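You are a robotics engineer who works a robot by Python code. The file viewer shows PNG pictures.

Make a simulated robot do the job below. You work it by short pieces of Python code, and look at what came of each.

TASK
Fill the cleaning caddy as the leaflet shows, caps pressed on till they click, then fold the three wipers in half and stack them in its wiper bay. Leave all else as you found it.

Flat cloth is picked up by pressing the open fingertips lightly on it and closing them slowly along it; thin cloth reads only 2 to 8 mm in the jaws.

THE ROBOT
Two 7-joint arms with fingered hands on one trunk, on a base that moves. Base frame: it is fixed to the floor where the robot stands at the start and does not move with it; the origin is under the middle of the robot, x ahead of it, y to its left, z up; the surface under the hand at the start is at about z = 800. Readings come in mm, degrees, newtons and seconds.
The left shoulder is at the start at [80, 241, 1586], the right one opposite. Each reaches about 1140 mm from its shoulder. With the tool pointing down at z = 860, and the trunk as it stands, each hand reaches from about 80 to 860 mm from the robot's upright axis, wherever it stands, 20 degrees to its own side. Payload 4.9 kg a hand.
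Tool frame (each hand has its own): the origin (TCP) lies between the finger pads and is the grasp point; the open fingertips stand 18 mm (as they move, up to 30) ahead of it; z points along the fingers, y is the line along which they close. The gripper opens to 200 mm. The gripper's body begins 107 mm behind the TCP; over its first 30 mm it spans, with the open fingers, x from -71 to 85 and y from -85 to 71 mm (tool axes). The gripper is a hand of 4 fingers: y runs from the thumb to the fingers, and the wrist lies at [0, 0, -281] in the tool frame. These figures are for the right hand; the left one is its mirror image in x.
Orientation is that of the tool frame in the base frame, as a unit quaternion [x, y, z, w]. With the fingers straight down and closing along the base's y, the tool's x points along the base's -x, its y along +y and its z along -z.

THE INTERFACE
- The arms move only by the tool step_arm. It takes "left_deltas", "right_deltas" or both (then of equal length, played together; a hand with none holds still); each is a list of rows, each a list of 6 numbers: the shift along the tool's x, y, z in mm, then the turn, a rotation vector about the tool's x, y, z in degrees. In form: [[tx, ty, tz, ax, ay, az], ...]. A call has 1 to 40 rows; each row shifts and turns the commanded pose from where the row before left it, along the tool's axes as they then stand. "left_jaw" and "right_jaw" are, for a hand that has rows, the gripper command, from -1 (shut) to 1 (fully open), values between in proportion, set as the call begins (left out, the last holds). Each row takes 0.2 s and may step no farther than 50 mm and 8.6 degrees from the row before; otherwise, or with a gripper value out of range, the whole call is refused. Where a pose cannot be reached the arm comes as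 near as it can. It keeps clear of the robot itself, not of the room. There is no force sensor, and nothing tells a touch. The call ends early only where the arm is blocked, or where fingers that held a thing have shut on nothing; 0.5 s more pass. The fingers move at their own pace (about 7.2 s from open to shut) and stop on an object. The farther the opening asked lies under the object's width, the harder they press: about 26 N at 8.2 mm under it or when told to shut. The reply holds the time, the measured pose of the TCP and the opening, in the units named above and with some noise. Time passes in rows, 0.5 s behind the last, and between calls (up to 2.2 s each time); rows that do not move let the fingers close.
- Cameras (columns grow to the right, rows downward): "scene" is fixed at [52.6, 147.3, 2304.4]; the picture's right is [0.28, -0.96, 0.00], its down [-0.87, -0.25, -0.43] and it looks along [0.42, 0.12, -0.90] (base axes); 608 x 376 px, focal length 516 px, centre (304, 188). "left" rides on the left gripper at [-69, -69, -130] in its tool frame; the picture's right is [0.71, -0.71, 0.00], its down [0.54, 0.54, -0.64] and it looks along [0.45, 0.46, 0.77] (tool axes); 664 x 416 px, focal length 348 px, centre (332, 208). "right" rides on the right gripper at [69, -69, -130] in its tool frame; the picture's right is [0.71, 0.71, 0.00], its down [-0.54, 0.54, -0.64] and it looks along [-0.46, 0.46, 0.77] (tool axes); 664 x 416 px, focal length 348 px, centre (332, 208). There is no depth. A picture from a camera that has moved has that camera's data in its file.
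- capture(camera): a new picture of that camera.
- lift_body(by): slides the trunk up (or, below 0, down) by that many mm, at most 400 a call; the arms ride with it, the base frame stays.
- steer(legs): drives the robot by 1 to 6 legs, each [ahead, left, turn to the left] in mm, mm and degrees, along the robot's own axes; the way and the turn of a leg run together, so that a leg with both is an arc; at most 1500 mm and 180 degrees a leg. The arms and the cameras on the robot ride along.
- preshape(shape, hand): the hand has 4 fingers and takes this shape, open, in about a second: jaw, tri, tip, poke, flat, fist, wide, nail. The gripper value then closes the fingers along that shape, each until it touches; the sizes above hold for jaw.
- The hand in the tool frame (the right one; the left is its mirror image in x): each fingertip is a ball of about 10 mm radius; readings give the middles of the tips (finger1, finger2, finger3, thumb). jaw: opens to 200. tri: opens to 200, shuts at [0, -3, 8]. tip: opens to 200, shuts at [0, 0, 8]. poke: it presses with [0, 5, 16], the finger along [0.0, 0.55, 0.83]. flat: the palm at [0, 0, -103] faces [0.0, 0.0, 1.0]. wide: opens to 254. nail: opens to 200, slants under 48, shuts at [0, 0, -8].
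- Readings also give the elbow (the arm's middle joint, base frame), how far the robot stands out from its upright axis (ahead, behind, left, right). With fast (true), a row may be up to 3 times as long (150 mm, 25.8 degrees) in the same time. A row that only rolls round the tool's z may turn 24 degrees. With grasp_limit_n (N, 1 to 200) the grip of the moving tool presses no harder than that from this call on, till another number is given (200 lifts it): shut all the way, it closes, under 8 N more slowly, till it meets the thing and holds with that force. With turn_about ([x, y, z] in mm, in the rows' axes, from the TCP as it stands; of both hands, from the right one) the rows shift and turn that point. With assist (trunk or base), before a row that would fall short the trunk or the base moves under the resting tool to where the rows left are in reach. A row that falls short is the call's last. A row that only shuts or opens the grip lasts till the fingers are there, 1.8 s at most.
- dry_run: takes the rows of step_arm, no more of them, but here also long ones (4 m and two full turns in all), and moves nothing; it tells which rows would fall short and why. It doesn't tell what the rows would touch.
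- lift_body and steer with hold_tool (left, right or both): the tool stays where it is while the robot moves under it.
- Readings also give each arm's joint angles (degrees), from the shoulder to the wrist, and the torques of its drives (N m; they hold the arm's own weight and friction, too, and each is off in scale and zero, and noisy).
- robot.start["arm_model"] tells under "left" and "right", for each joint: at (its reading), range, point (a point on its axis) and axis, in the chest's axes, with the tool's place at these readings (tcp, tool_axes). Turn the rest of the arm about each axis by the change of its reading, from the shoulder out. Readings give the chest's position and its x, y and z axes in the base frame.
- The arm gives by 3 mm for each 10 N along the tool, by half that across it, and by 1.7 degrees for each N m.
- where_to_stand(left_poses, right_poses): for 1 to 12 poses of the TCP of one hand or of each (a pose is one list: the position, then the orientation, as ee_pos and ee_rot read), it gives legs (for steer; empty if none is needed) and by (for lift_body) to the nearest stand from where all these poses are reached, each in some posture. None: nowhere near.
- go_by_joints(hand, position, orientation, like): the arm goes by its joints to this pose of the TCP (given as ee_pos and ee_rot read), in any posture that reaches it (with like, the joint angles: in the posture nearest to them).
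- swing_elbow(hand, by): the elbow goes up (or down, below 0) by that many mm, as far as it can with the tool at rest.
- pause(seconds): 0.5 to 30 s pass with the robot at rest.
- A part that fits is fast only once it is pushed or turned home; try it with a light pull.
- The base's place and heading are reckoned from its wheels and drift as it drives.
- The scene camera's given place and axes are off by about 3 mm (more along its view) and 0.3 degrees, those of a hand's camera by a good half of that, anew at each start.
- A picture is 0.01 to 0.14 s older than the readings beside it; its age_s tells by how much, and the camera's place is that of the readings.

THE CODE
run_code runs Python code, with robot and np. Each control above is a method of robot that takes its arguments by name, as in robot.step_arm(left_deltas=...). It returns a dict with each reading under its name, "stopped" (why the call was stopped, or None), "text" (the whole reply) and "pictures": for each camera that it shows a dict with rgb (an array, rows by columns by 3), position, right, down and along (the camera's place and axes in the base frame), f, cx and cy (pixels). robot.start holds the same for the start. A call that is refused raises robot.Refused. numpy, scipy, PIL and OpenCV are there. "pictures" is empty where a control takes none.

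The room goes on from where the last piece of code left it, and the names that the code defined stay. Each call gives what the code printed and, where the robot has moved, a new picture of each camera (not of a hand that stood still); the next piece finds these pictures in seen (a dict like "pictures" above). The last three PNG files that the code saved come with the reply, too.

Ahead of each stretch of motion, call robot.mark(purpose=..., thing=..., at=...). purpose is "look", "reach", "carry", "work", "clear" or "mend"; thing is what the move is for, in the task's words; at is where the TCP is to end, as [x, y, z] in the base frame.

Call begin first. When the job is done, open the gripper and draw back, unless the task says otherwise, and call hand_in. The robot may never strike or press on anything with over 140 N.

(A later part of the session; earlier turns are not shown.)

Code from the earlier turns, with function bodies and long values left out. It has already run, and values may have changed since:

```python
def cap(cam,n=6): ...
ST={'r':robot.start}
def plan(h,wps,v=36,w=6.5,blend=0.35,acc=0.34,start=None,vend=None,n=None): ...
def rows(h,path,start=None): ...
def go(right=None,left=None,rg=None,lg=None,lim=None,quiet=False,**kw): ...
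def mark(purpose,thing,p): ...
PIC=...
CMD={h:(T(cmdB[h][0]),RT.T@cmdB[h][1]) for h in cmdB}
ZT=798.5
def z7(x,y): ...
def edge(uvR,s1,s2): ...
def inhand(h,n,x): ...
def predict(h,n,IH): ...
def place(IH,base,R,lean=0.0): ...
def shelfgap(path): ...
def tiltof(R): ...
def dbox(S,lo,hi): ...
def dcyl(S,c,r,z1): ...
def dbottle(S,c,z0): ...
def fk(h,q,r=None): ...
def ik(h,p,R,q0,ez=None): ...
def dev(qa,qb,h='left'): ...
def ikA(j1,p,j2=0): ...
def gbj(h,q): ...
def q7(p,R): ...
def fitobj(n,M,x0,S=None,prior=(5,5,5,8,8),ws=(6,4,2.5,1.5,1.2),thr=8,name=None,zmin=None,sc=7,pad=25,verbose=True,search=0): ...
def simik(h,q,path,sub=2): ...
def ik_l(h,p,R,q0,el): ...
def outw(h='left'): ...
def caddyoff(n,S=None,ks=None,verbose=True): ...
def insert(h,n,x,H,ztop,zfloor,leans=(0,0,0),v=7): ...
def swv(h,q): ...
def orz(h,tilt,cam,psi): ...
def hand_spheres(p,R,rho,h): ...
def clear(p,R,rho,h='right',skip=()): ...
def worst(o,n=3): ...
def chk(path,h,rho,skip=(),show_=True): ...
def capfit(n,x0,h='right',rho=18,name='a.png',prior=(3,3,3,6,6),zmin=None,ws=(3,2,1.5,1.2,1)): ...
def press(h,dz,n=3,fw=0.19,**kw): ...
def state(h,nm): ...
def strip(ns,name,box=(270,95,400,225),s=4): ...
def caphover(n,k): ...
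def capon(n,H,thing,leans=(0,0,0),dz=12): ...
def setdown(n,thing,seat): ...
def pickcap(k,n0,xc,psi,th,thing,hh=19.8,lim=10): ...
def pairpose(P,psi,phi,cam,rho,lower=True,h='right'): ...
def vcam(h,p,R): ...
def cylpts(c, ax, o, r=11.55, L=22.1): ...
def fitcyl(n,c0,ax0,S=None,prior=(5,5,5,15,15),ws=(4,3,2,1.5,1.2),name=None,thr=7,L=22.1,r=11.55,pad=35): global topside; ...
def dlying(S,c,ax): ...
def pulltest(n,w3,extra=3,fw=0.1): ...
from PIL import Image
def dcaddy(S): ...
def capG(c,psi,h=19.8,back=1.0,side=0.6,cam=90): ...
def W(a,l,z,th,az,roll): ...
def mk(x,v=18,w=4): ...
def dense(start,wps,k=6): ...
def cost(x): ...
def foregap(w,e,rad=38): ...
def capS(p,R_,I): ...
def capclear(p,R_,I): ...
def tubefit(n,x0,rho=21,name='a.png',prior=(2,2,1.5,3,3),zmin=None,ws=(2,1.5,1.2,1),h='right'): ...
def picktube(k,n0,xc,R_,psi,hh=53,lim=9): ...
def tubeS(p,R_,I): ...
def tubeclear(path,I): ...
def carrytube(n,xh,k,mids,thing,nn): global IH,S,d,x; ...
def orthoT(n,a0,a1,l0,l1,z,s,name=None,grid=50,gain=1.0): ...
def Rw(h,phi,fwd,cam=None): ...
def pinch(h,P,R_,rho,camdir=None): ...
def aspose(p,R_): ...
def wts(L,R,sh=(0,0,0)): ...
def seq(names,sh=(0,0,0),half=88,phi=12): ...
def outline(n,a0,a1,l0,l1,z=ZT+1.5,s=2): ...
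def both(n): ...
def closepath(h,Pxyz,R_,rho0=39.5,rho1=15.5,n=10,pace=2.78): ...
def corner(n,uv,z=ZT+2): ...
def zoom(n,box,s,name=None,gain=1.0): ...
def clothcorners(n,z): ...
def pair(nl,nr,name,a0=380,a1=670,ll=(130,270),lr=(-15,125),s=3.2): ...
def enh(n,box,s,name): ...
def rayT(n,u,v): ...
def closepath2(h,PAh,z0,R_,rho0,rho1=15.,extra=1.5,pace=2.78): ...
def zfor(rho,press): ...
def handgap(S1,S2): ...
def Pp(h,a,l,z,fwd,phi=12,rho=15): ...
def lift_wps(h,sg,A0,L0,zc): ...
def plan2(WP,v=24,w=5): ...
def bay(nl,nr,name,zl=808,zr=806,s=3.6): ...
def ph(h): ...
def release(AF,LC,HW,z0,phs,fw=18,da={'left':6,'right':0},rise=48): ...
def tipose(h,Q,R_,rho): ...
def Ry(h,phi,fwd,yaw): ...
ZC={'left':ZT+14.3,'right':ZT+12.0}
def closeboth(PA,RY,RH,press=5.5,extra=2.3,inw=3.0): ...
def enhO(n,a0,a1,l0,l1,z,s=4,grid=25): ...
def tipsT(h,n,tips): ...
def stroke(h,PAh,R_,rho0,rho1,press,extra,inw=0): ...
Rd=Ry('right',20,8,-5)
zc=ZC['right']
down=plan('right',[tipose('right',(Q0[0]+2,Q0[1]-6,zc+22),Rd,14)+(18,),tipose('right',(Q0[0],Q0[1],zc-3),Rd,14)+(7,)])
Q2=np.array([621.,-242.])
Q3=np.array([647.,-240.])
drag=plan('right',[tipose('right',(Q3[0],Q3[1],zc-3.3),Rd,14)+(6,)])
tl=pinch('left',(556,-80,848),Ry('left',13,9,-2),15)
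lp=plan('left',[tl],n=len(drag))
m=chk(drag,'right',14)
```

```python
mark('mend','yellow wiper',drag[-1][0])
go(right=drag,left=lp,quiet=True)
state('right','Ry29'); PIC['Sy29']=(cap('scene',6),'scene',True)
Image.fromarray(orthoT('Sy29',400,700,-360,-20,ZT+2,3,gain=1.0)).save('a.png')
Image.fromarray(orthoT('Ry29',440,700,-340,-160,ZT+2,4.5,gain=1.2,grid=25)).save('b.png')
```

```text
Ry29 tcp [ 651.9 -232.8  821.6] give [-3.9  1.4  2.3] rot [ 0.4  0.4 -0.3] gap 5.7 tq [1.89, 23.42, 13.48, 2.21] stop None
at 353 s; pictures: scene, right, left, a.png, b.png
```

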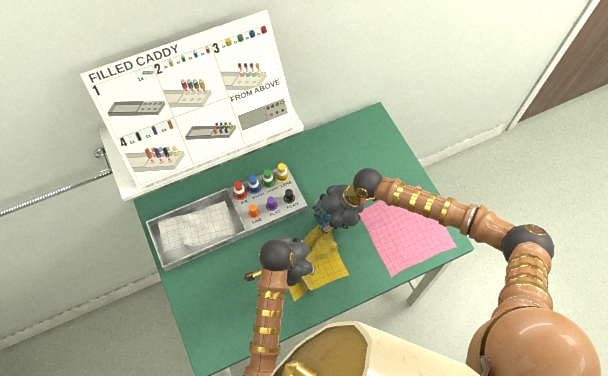

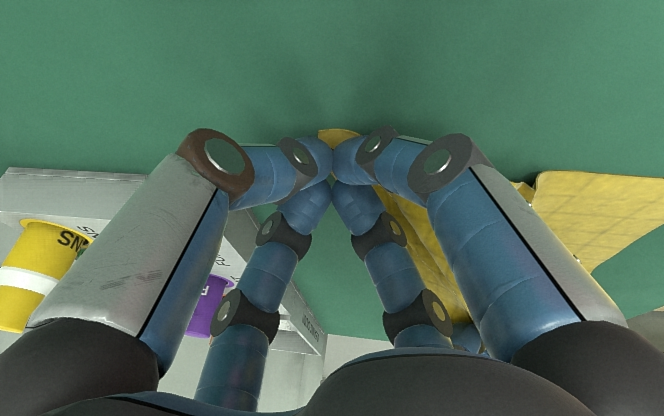

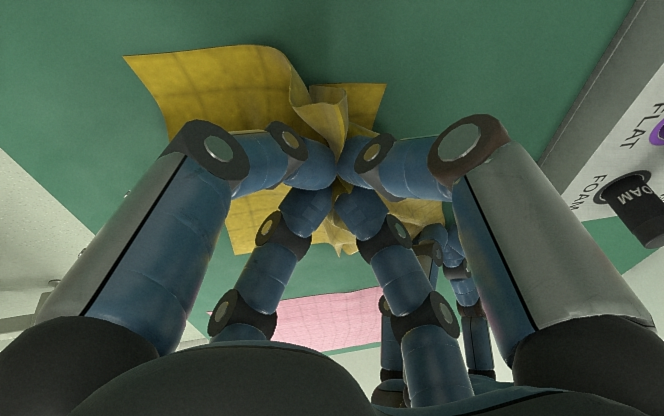

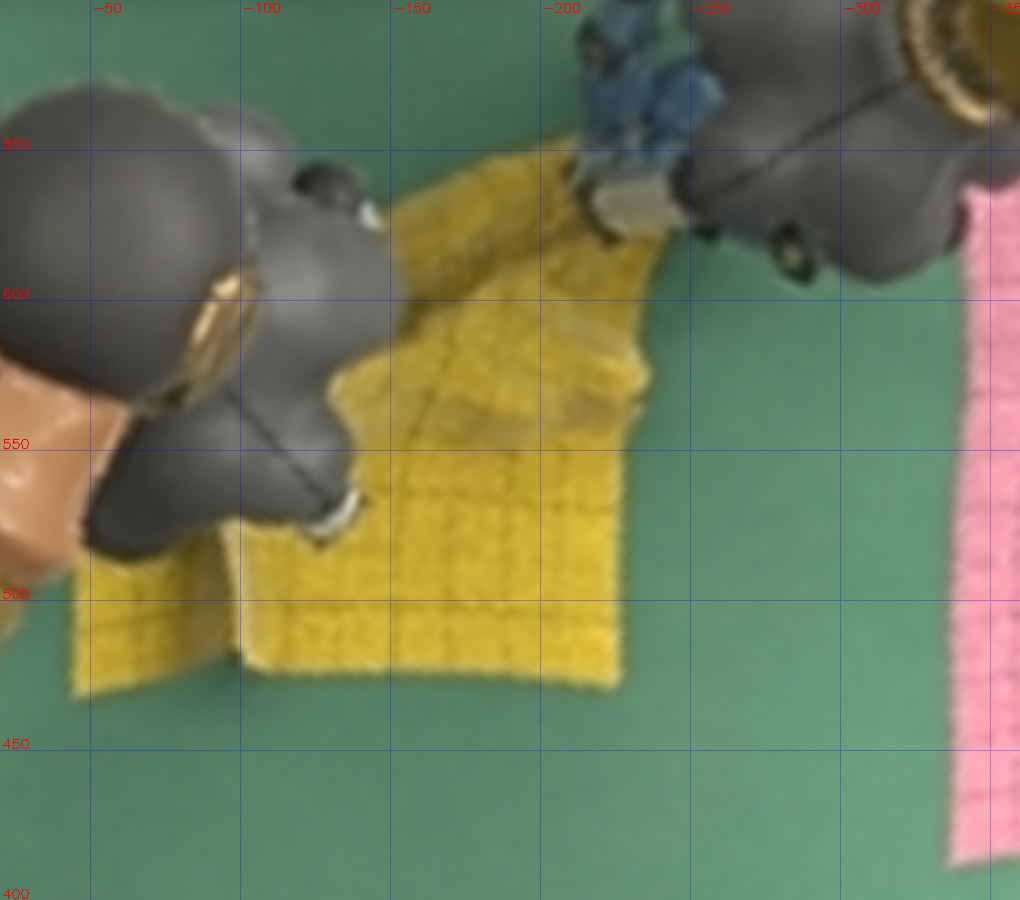

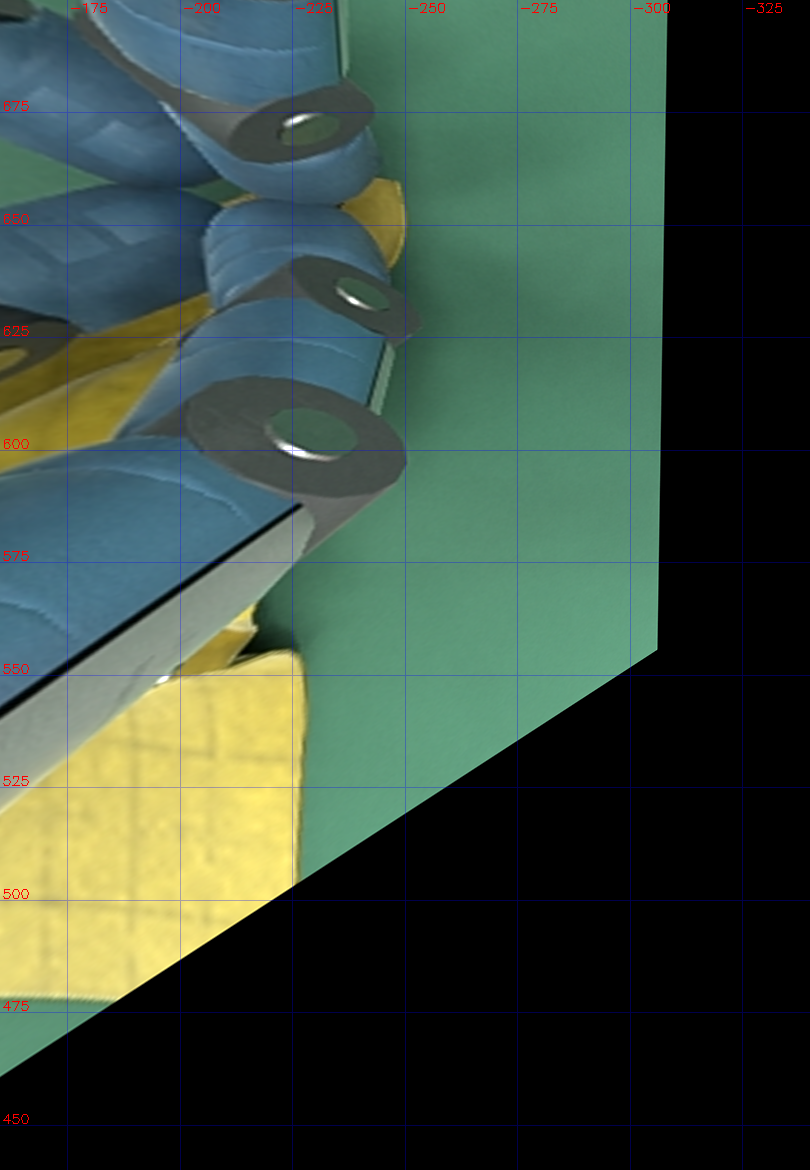

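```python
SL=hand_spheres(*CMD['left'],15,'left')
for phi in (20,24,27):
  for l in (-208,-212):
    for rho in (40,44,48):
        p,R=pinch('right',(567,l,808),Ry('right',phi,0,-3),rho); print(phi,l,rho,round(handgap(SL,hand_spheres(p,R,rho,'right'))),end=' | ')
    print()
p,R=pinch('right',(567,-212,845),Ry('right',22,0,-3),46); print(round(handgap(SL,hand_spheres(p,R,46,'right'))))
p,R=pinch('right',(567,-228,845),Ry('right',22,0,-3),46); print(round(handgap(SL,hand_spheres(p,R,46,'right'))))
```

```text
20 -208 40 9 | 20 -208 44 4 | 20 -208 48 0 | 
20 -212 40 13 | 20 -212 44 8 | 20 -212 48 4 | 
24 -208 40 14 | 24 -208 44 9 | 24 -208 48 5 | 
24 -212 40 18 | 24 -212 44 13 | 24 -212 48 9 | 
27 -208 40 18 | 27 -208 44 13 | 27 -208 48 8 | 
27 -212 40 22 | 27 -212 44 17 | 27 -212 48 12 | 
7
22
at 353 s; pictures: none, as the robot has not moved
```

```python
RR=Ry('right',24,0,-3)
hv=pinch('right',(568,-220,846),RR,46)
p,Rr=CMD['right']
path=plan('right',[(p+np.array([-3,-4,34]),Rr,12),(hv[0]+np.array([30,-8,8]),RR,14),hv+(10,)],n=13)
print([round(handgap(SL,hand_spheres(q,R,min(46,13+2.78*(i+1)),'right'))) for i,(q,R) in enumerate(path)])
m=[min(v for k,v in clear(q,R,min(46,13+2.78*(i+1)),'right',()).items() if k!='table') for i,(q,R) in enumerate(path)]; print(np.round(m))
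mark('reach','yellow wiper',hv[0])
go(right=path,rg=72)
state('right','Ry30'); print(tipsT('right','Ry30',ST['r']['right_fingertips']))
Image.fromarray(orthoT('Ry30',440,700,-300,-120,ZT+2,4.5,gain=1.2,grid=25)).save('b.png')
zoom('Ry30',(60,0,600,300),2.4,'c.png',1.2)
```

```text
[70, 68, 65, 60, 52, 45, 38, 33, 30, 33, 25, 18, 17]
[ 27.  29.  36.  43.  51.  61.  72.  80.  86.  91.  97. 100. 102.]
clock 356.3 stopped None chest z 1470.0
right: p [ 568.7 -195.   866.5] zax [ 0.025  0.411 -0.911] gap 73.3 wrist [ 562. -310. 1123.] elbow [ 235. -560. 1194.] q [70.0, 53.6, -108.6, 104.2, 68.0, -67.1, -94.0] | err [-0.7 -1.4 -0. ] rot [ 0.3 -0.1 -0.4]
Ry30 tcp [ 568.8 -193.4  865.6] give [-0.6  0.1 -0.9] rot [ 0.3 -0.1 -0.3] gap 73.3 tq [0.86, 19.57, 13.25, 7.54] stop None
[[ 535.238043   -217.55477373  845.54062836]
 [ 537.79051489 -158.08933435  871.81659469]
 [ 602.47131527 -163.9768209   871.4979023 ]
 [ 599.7500065  -221.47079619  845.01022055]]
Traceback (most recent call last):
  File "code210", line 11, in <module>
    zoom('Ry30',(60,0,600,300),2.4,'c.png',1.2)
    ~~~~^^^^^^^^^^^^^^^^^^^^^^^^^^^^^^^^^^^^^^^
  File "code149", line 6, in zoom
    im=np.clip(C(n)['rgb'][box[1]:box[3],box[0]:box[2]].astype(float)*gain,0,255).astype(np.uint8); im=np.array(Image.fromarray(im).resize(((box[2]-box[0])*s,(box[3]-box[1])*s),Image.LANCZOS))
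                                                                                                                ~~~~~~~~~~~~~~~~~~~~~~~~~~^^^^^^^^^^^^^^^^^^^^^^^^^^^^^^^^^^^^^^^^^^^^^^^^^^^^^
TypeError: 'float' object cannot be interpreted as an integer
at 356 s; pictures: scene, right, b.png
```

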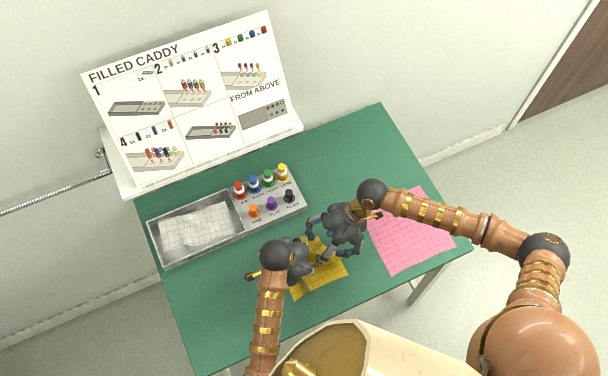

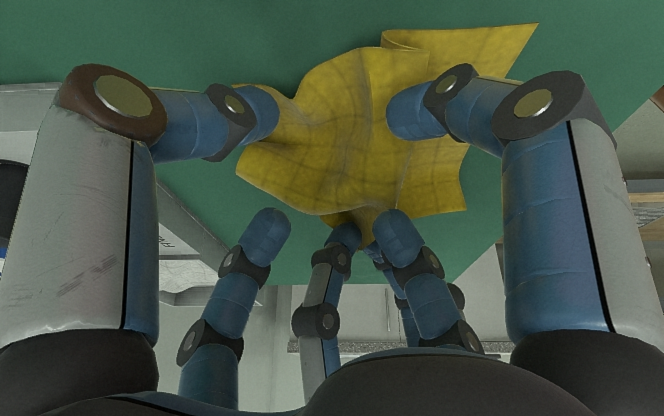

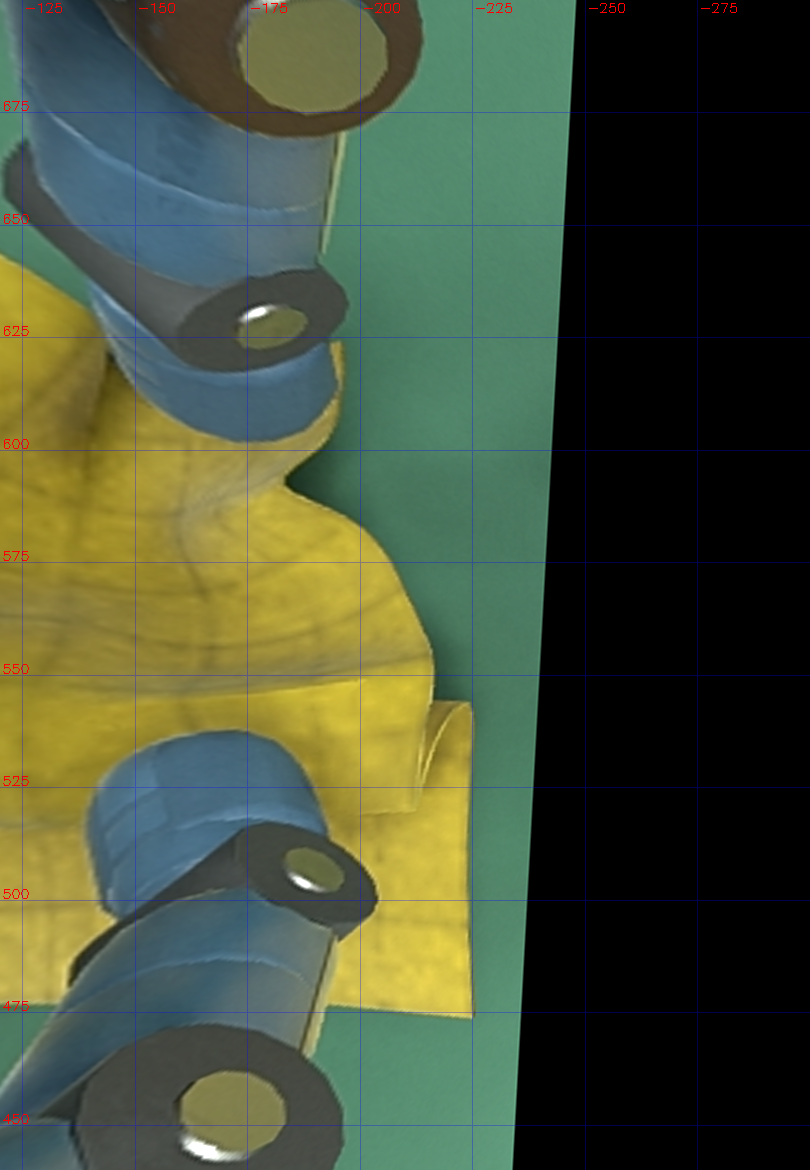

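```python
state('left','Ly30'); PIC['Sy30']=(cap('scene',6),'scene',True)
zoom('Ry30',(150,0,570,280),3,'a.png',1.3)
zoom('Ly30',(100,0,564,340),3,'b.png',1.7)
Image.fromarray(orthoT('Sy30',400,700,-320,20,ZT+2,3,gain=1.0)).save('c.png')
```

```text
Ly30 tcp [552.6 -88.4 858.1] give [-1.5  0.1  0. ] rot [0.1 0.1 0.2] gap 18.5 tq [1.01, 18.79, 1.66, 14.11] stop None
at 356 s; pictures: a.png, b.png, c.png
```

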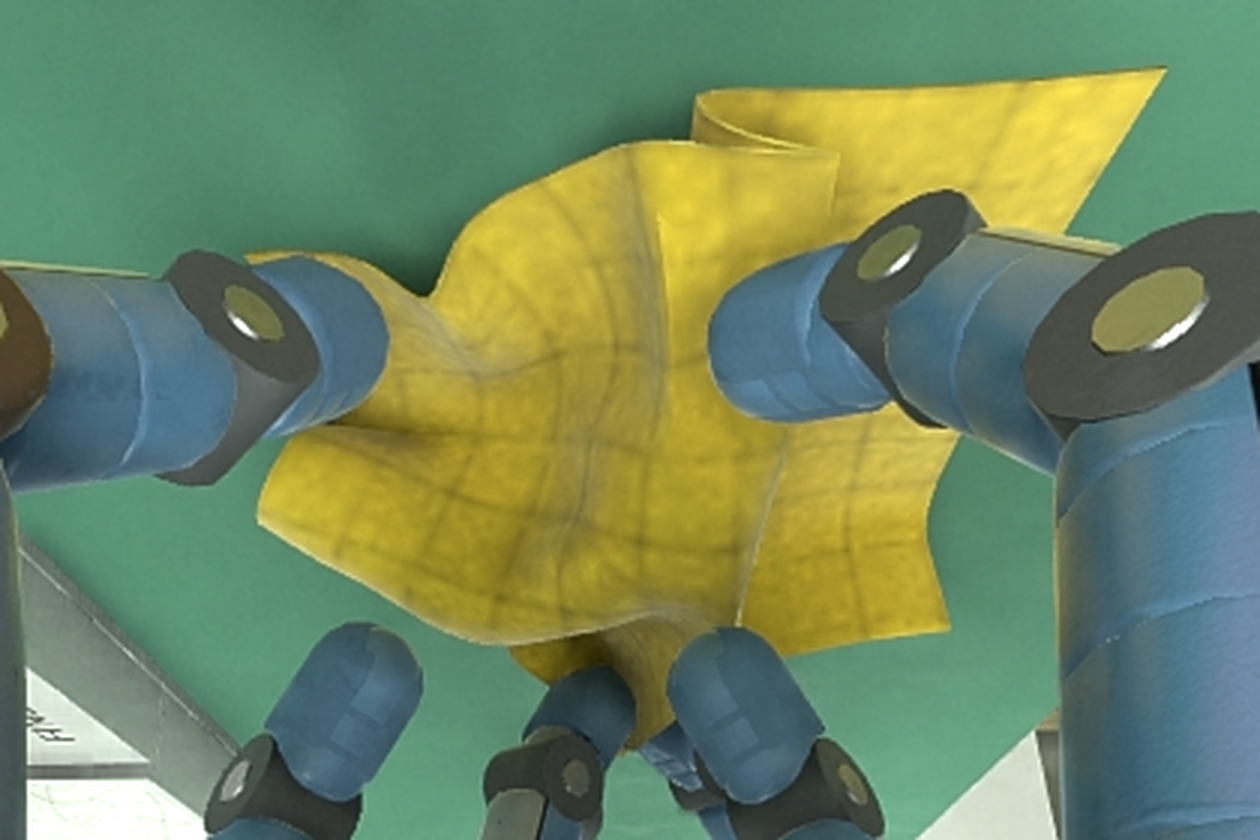

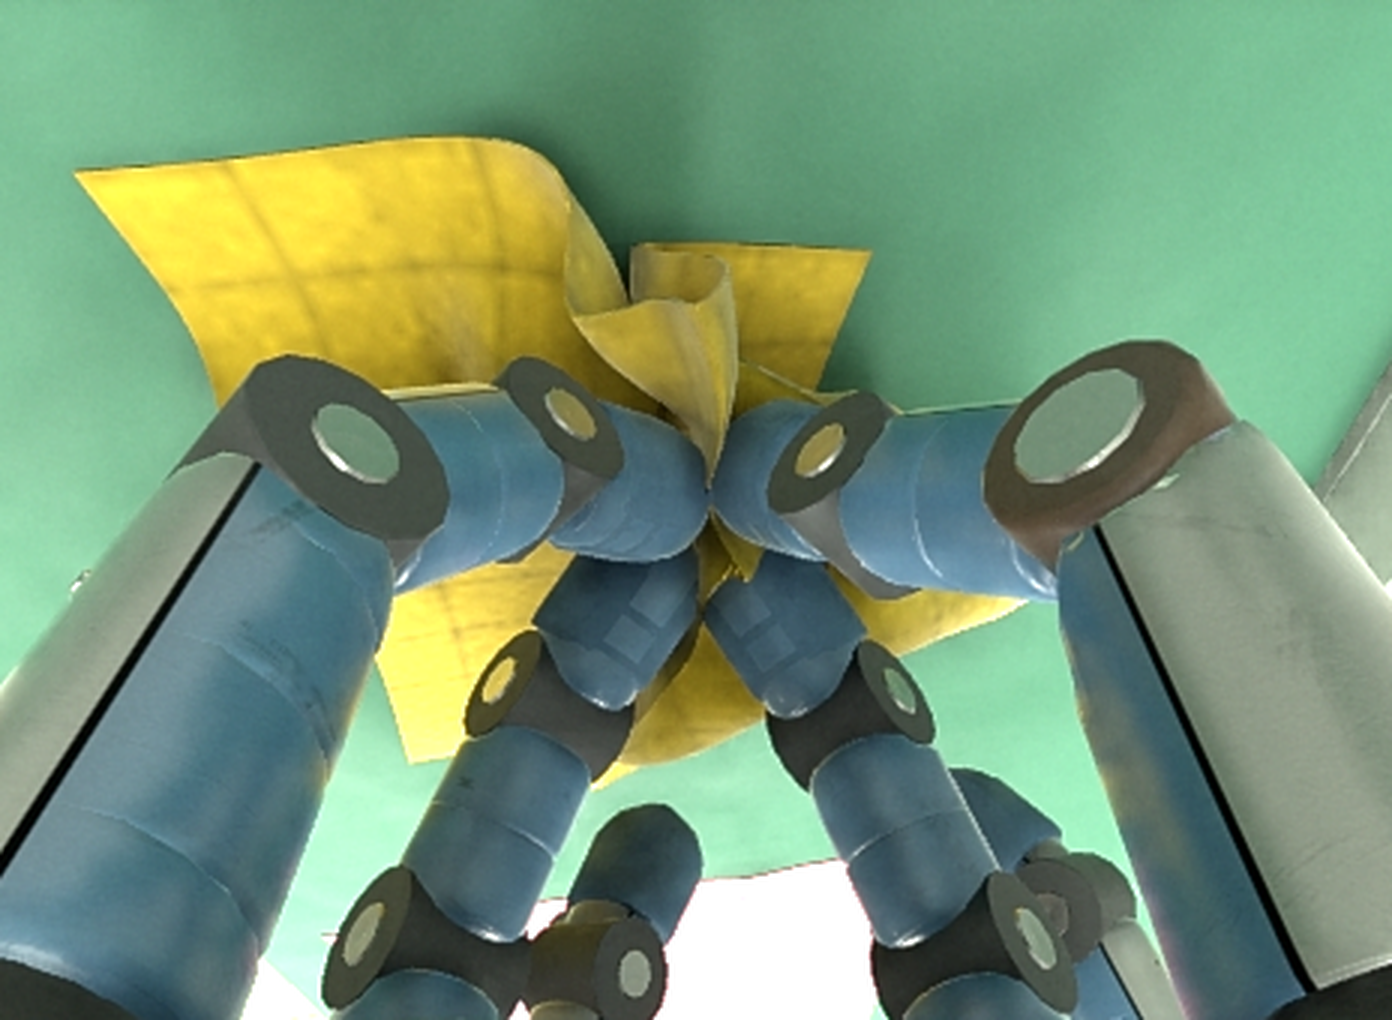

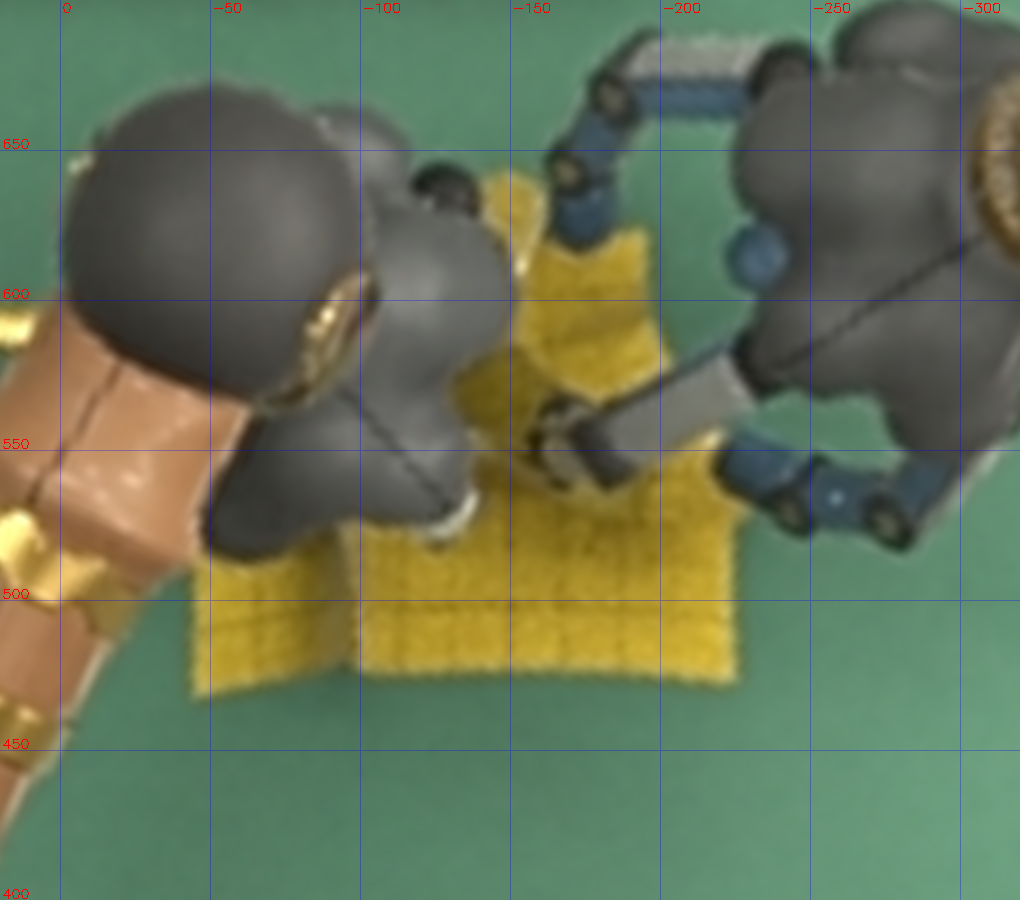

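```python
p,Rr=CMD['left']
lt=pinch('left',(535,-52,872),Ry('left',16,13,-2),20)
lp=plan('left',[(p+np.array([-10,9,-6]),Rr,5),(p+np.array([-16,18,-2]),Rr,5),lt+(8,)],n=11)
rt=tipose('right',(604,-222,852),Ry('right',20,8,-5),14)
rp=plan('right',[rt],n=11)
r=robot.dry_run(left_deltas=rows('left',lp),right_deltas=rows('right',rp)); print(r['text'][:300])
mark('mend','yellow wiper',lt[0])
go(left=lp,right=rp,lg=30,rg=8)
both('y31'); PIC['Sy31']=(cap('scene',6),'scene',True)
Image.fromarray(orthoT('Sy31',400,700,-320,20,ZT+2,3,gain=1.0)).save('c.png')
zoom('Ly31',(60,0,600,340),2,'b.png',1.7)
```

```text
every row is in reach
left fingertips at the last pose, as now bent (base frame): [[438.0, 294.0, 875.0], [446.0, 281.0, 879.0], [462.0, 290.0, 883.0], [452.0, 306.0, 877.0]]
right fingertips at the last pose, as now bent (base frame): [[601.0, 185.0, 842.0], [564.0, 234.0, 864.0], [616.0, 269.0, 87
clock 358.9 stopped None chest z 1470.0
right: p [ 611.8 -217.8  864.7] zax [ 0.163  0.334 -0.928] gap 8.8 wrist [ 566. -312. 1126.] elbow [ 239. -559. 1197.] q [69.4, 54.0, -108.1, 103.7, 59.4, -63.9, -91.7] | err [-1.  -1.7  0.5] rot [ 0.3 -0.1 -0.1]
left: p [531.3 -63.3 882.8] zax [ 0.205 -0.284 -0.937] gap 29.6 wrist [ 474.   16. 1146.] elbow [ 126.  215. 1024.] q [-27.2, 1.3, -2.3, 111.7, 8.5, -93.9, -106.8] | err [-0.7 -0.  -0.5] rot [-0.1  0.2  0.3]
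Ly31 tcp [530.3 -62.9 883.8] give [-1.7  0.4  0.5] rot [-0.2  0.1  0.3] gap 29.6 tq [0.36, 16.29, 2.19, 13.59] stop None
    tips [[-24.8, 0.5, 7.7], [-0.7, 24.9, 8.7], [24.3, 0.2, 7.4], [0.1, -25.1, 7.3]]
Ry31 tcp [ 611.8 -216.2  863.7] give [-1.  -0.  -0.4] rot [ 0.4 -0.1  0. ] gap 8.8 tq [0.69, 20.06, 13.08, 8.01] stop None
    tips [[14.0, -0.1, 7.7], [-0.3, 14.3, 8.4], [-14.2, -0.5, 8.0], [-0.4, -13.5, 8.2]]
at 359 s; pictures: scene, right, left, c.png, b.png
```

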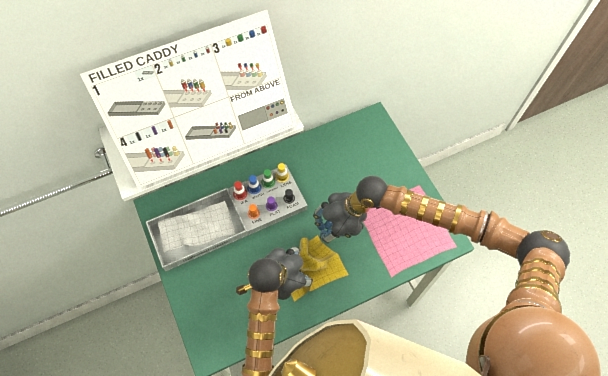

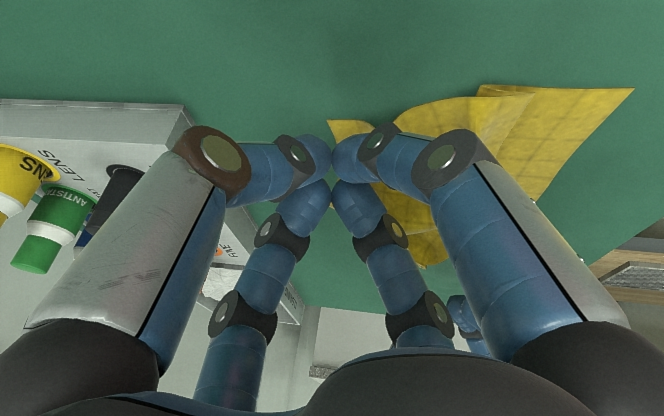

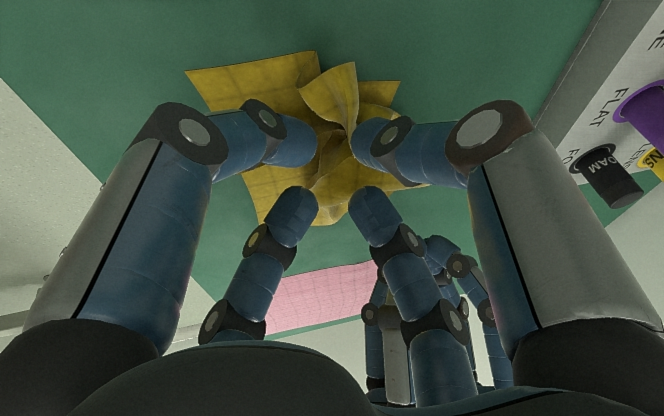

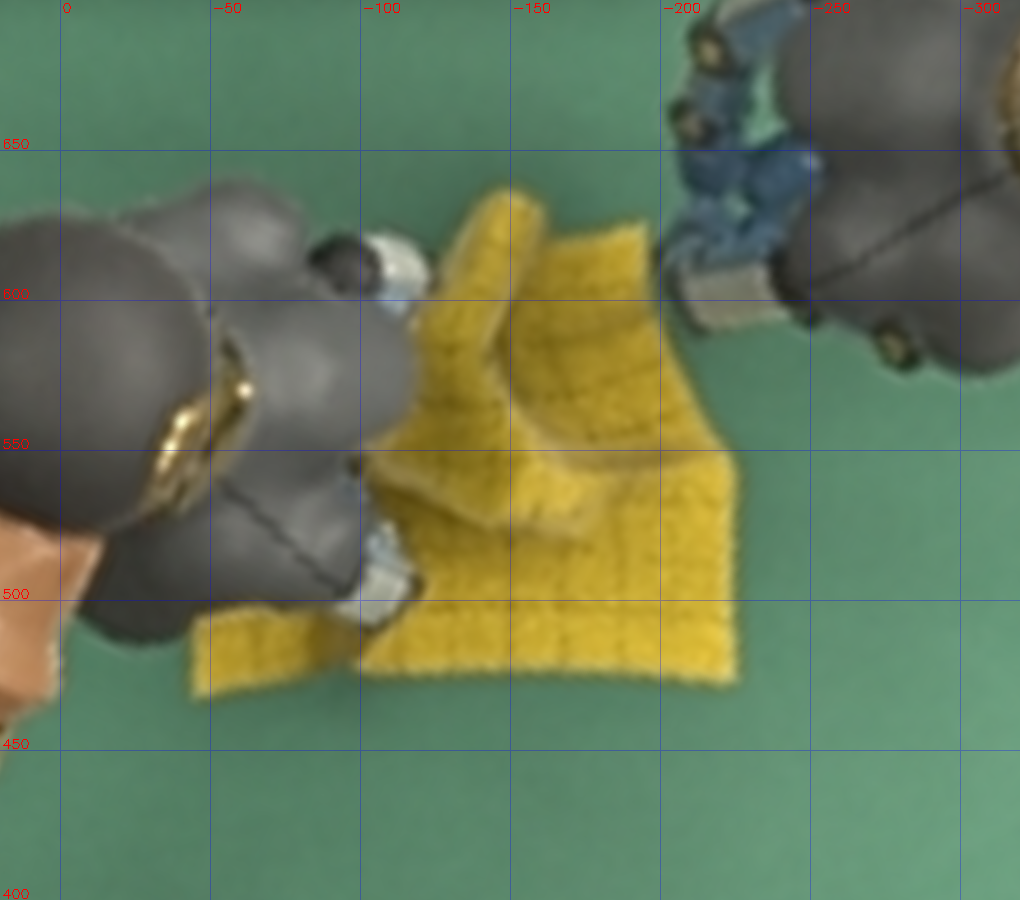

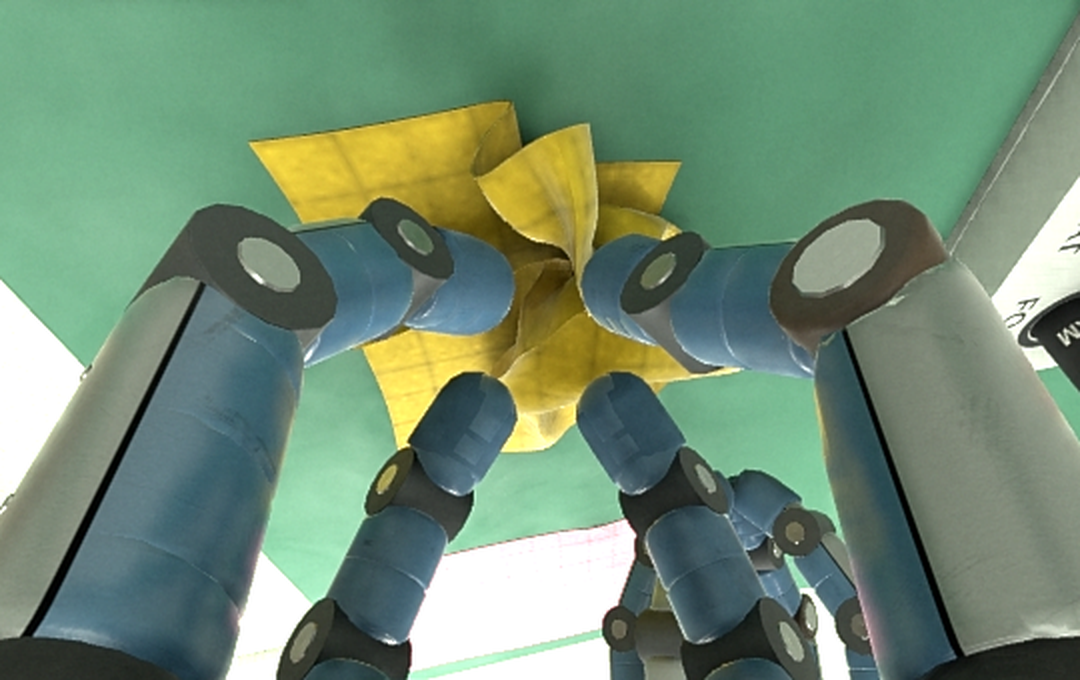

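```python
print('NL',corner('Ly31',(185,71)),'FL',corner('Ly31',(400.5,81.5)),'FR',corner('Ry31',(327,121)),'NR',corner('Ry31',(634.5,88)))
RL=Ry('left',16,14,0); Rd=Ry('right',20,10,-5)
zl=ZC['left']; zr=ZC['right']
def touchdrag(h,R,Q0,Q1,zc,up=24,pr=2.8,side=0,n1=None,n2=None,start=None):
    d=plan(h,[tipose(h,(Q0[0],Q0[1]+side,zc+up),R,14)+(20,),tipose(h,(Q0[0],Q0[1],zc-pr),R,14)+(8,)],n=n1,start=start)
    g=plan(h,[tipose(h,(Q1[0],Q1[1],zc-pr),R,14)+(7,)],start=d[-1],n=n2)
    return d,g
dl,gl=touchdrag('left',RL,(483,-58),(463,-38),zl,up=30,side=6,n1=9,n2=12)
dr,gr=touchdrag('right',Rd,(610,-183),(656,-234),zr,side=-8,n1=9,n2=12)
r=robot.dry_run(left_deltas=rows('left',dl+gl),right_deltas=rows('right',dr+gr)); print(r['text'][:300])
print([round(handgap(hand_spheres(*a,16,'left'),hand_spheres(*b,14,'right'))) for a,b in zip(dl+gl,dr+gr)])
m=chk(gr,'right',14)
```

```text
NL [467.8 -45.8 800.5] FL [593.4 -76.6 800.5] FR [ 626.  -194.   800.5] NR [ 474.5 -225.2  800.5]
every row is in reach
left fingertips at the last pose, as now bent (base frame): [[369.0, 269.0, 806.0], [389.0, 241.0, 815.0], [415.0, 263.0, 824.0], [395.0, 291.0, 814.0]]
right fingertips at the last pose, as now bent (base frame): [[654.0, 239.0, 808.0], [643.0, 254.0, 815.0], [659.0, 265.0, 81
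[71, 66, 62, 62, 59, 56, 54, 52, 51, 54, 60, 69, 79, 89, 99, 109, 119, 129, 138, 144, 147]
12 rows; least clearances [('table', -0.8, 0), ('caddy', 18.4, 11), ('tK', 56.5, 11), ('tP', 95.9, 5), ('hY', 121.6, 11), ('tO', 136.4, 0)]
at 359 s; pictures: scene
```

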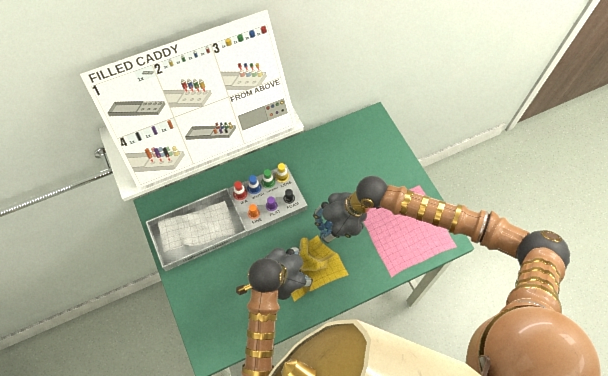

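```python
mark('mend','yellow wiper',gr[-1][0])
go(left=dl+gl,right=dr+gr,lg=8)
both('y32'); PIC['Sy32']=(cap('scene',6),'scene',True)
Image.fromarray(orthoT('Sy32',400,700,-320,20,ZT+2,3,gain=1.0)).save('c.png')
zoom('Ly32',(60,0,660,340),2,'b.png',1.7)
```

```text
clock 363.6 stopped None chest z 1470.1
right: p [ 663.1 -228.5  822.5] zax [ 0.189  0.334 -0.923] gap 8.1 wrist [ 610. -322. 1082.] elbow [ 267. -535. 1188.] q [63.5, 52.2, -105.1, 91.5, 61.3, -58.6, -98.7] | err [-1.3 -0.3  2.3] rot [ 0.5  0.2 -0.1]
left: p [469.5 -46.  823. ] zax [ 0.232 -0.276 -0.933] gap 7.3 wrist [ 404.   32. 1085.] elbow [  55.  251. 1022.] q [-28.2, -8.9, -3.8, 113.4, 5.8, -84.3, -104.4] | err [-0.6 -0.6  0.5] rot [-0.   0.1 -0. ]
Ly32 tcp [468.5 -45.6 824.1] give [-1.6 -0.3  1.6] rot [-0.   0.1  0. ] gap 7.3 tq [0.99, 9.25, 0.91, 13.09] stop None
    tips [[-13.5, -0.4, 8.2], [-0.2, 13.6, 7.6], [14.0, -0.2, 7.7], [-0.7, -13.4, 8.1]]
Ry32 tcp [ 663.  -226.8  821.6] give [-1.4  1.3  1.5] rot [0.5 0.2 0. ] gap 8.1 tq [2.96, 24.02, 12.36, 4.14] stop None
    tips [[12.4, 1.2, 8.3], [-0.9, 13.5, 8.5], [-14.2, -0.5, 8.0], [-0.4, -13.5, 8.2]]
at 364 s; pictures: scene, right, left, c.png, b.png
```

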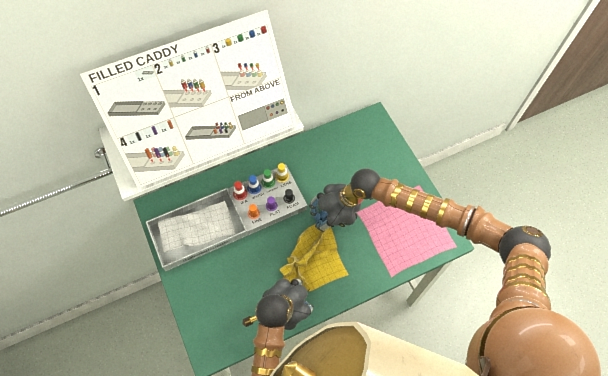

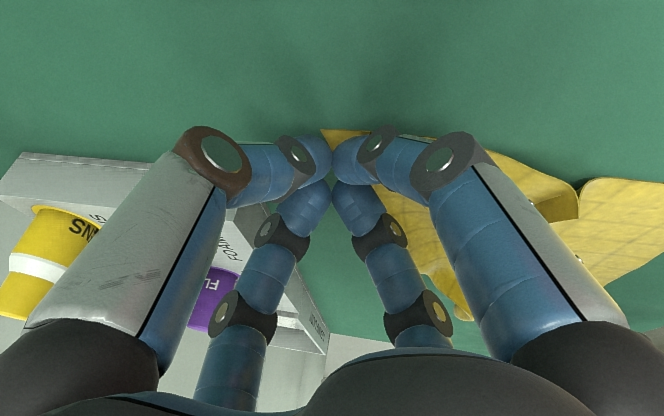

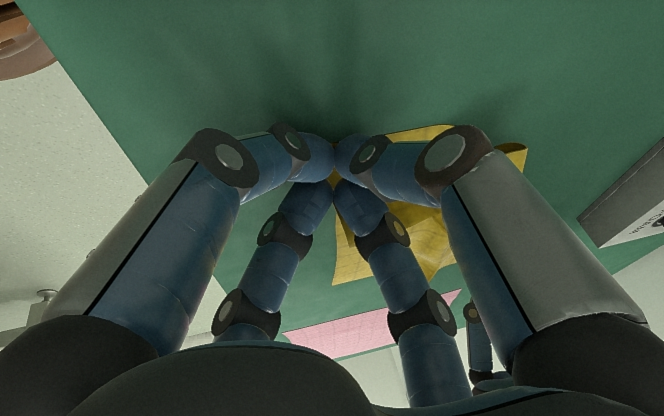

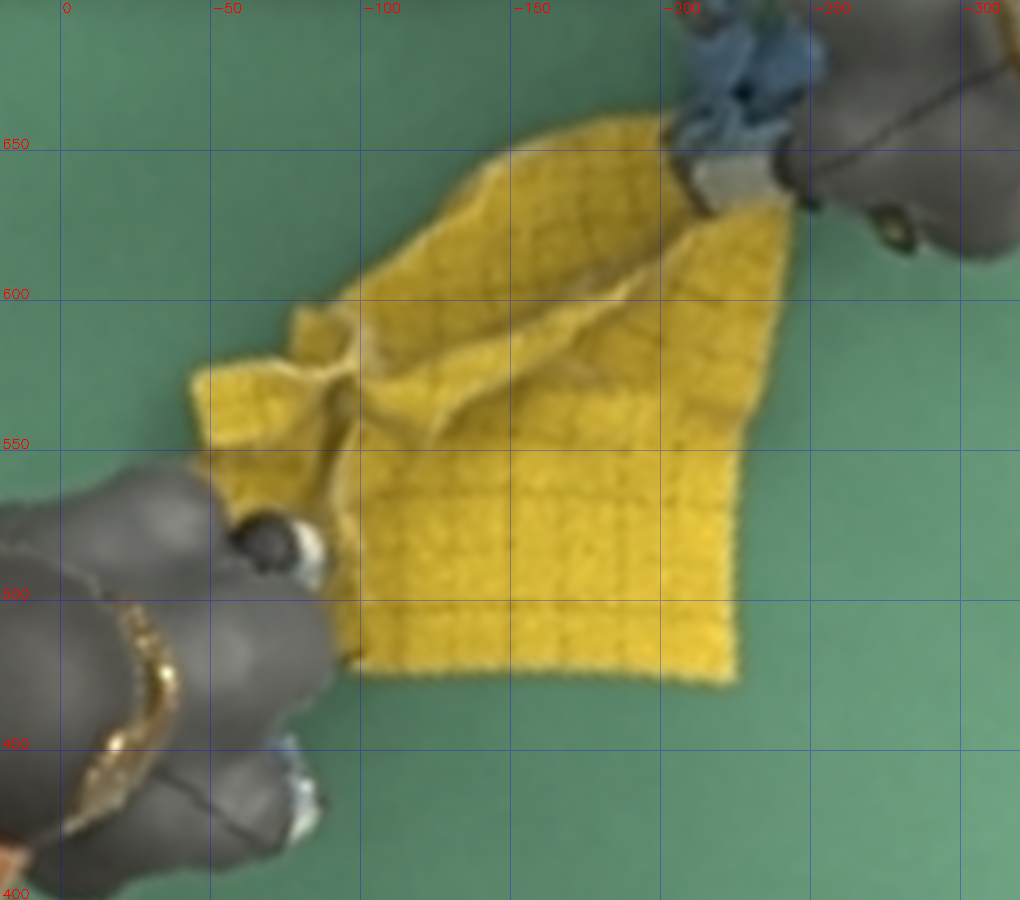

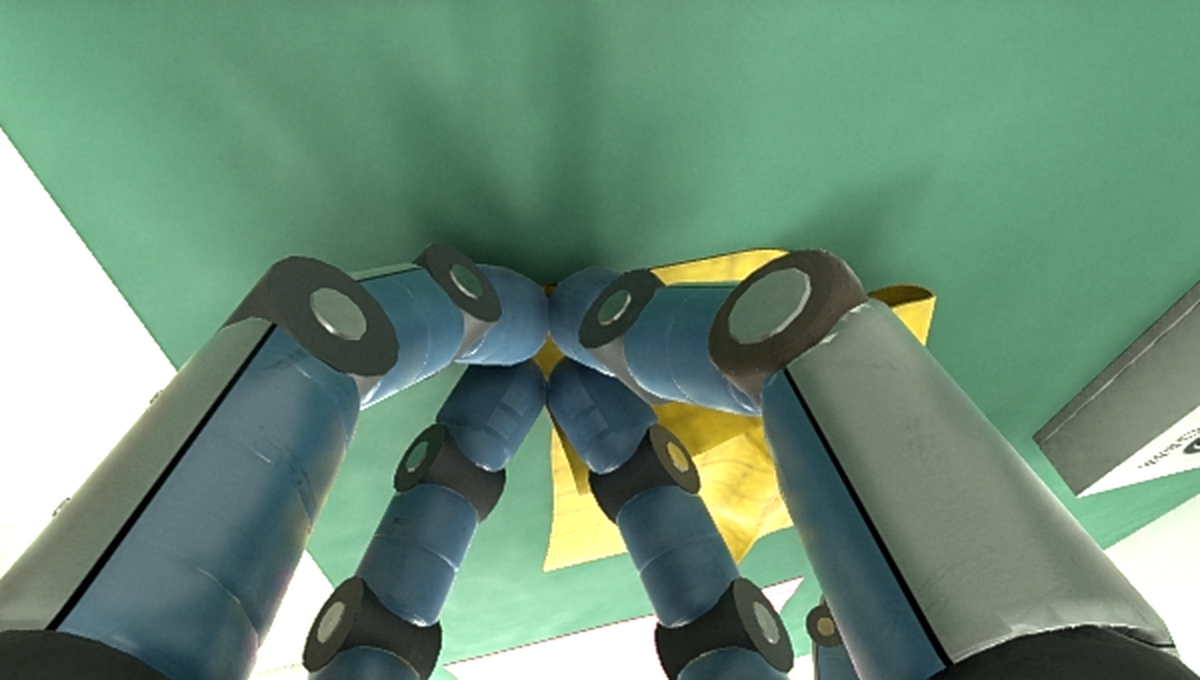

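```python
print(tipsT('left','Ly32',ST['r']['left_fingertips'])); print(tipsT('right','Ry32',ST['r']['right_fingertips']))
PIC['Sy32']=(cap('scene',12),'scene',True)
Image.fromarray(orthoT('Sy32',480,680,-200,-20,ZT+10,5.5,gain=1.15,grid=25)).save('a.png')
zoom('Ly32',(320,100,560,300),5,'b.png',1.9); zoom('Ry32',(360,110,664,340),4,'c.png',1.1)
```

```text
[[462.06977124 -38.41898708 811.60002915]
 [460.17303784 -56.80637352 817.21753948]
 [479.39259773 -57.09682702 821.97297364]
 [479.76128417 -38.24714541 816.05321237]]
[[ 654.95168047 -230.64314542  809.59857353]
 [ 656.10607921 -213.65107002  815.77568752]
 [ 674.95299044 -215.95344505  819.32998158]
 [ 673.99302565 -233.62014728  812.51484402]]
at 364 s; pictures: a.png, b.png, c.png
```

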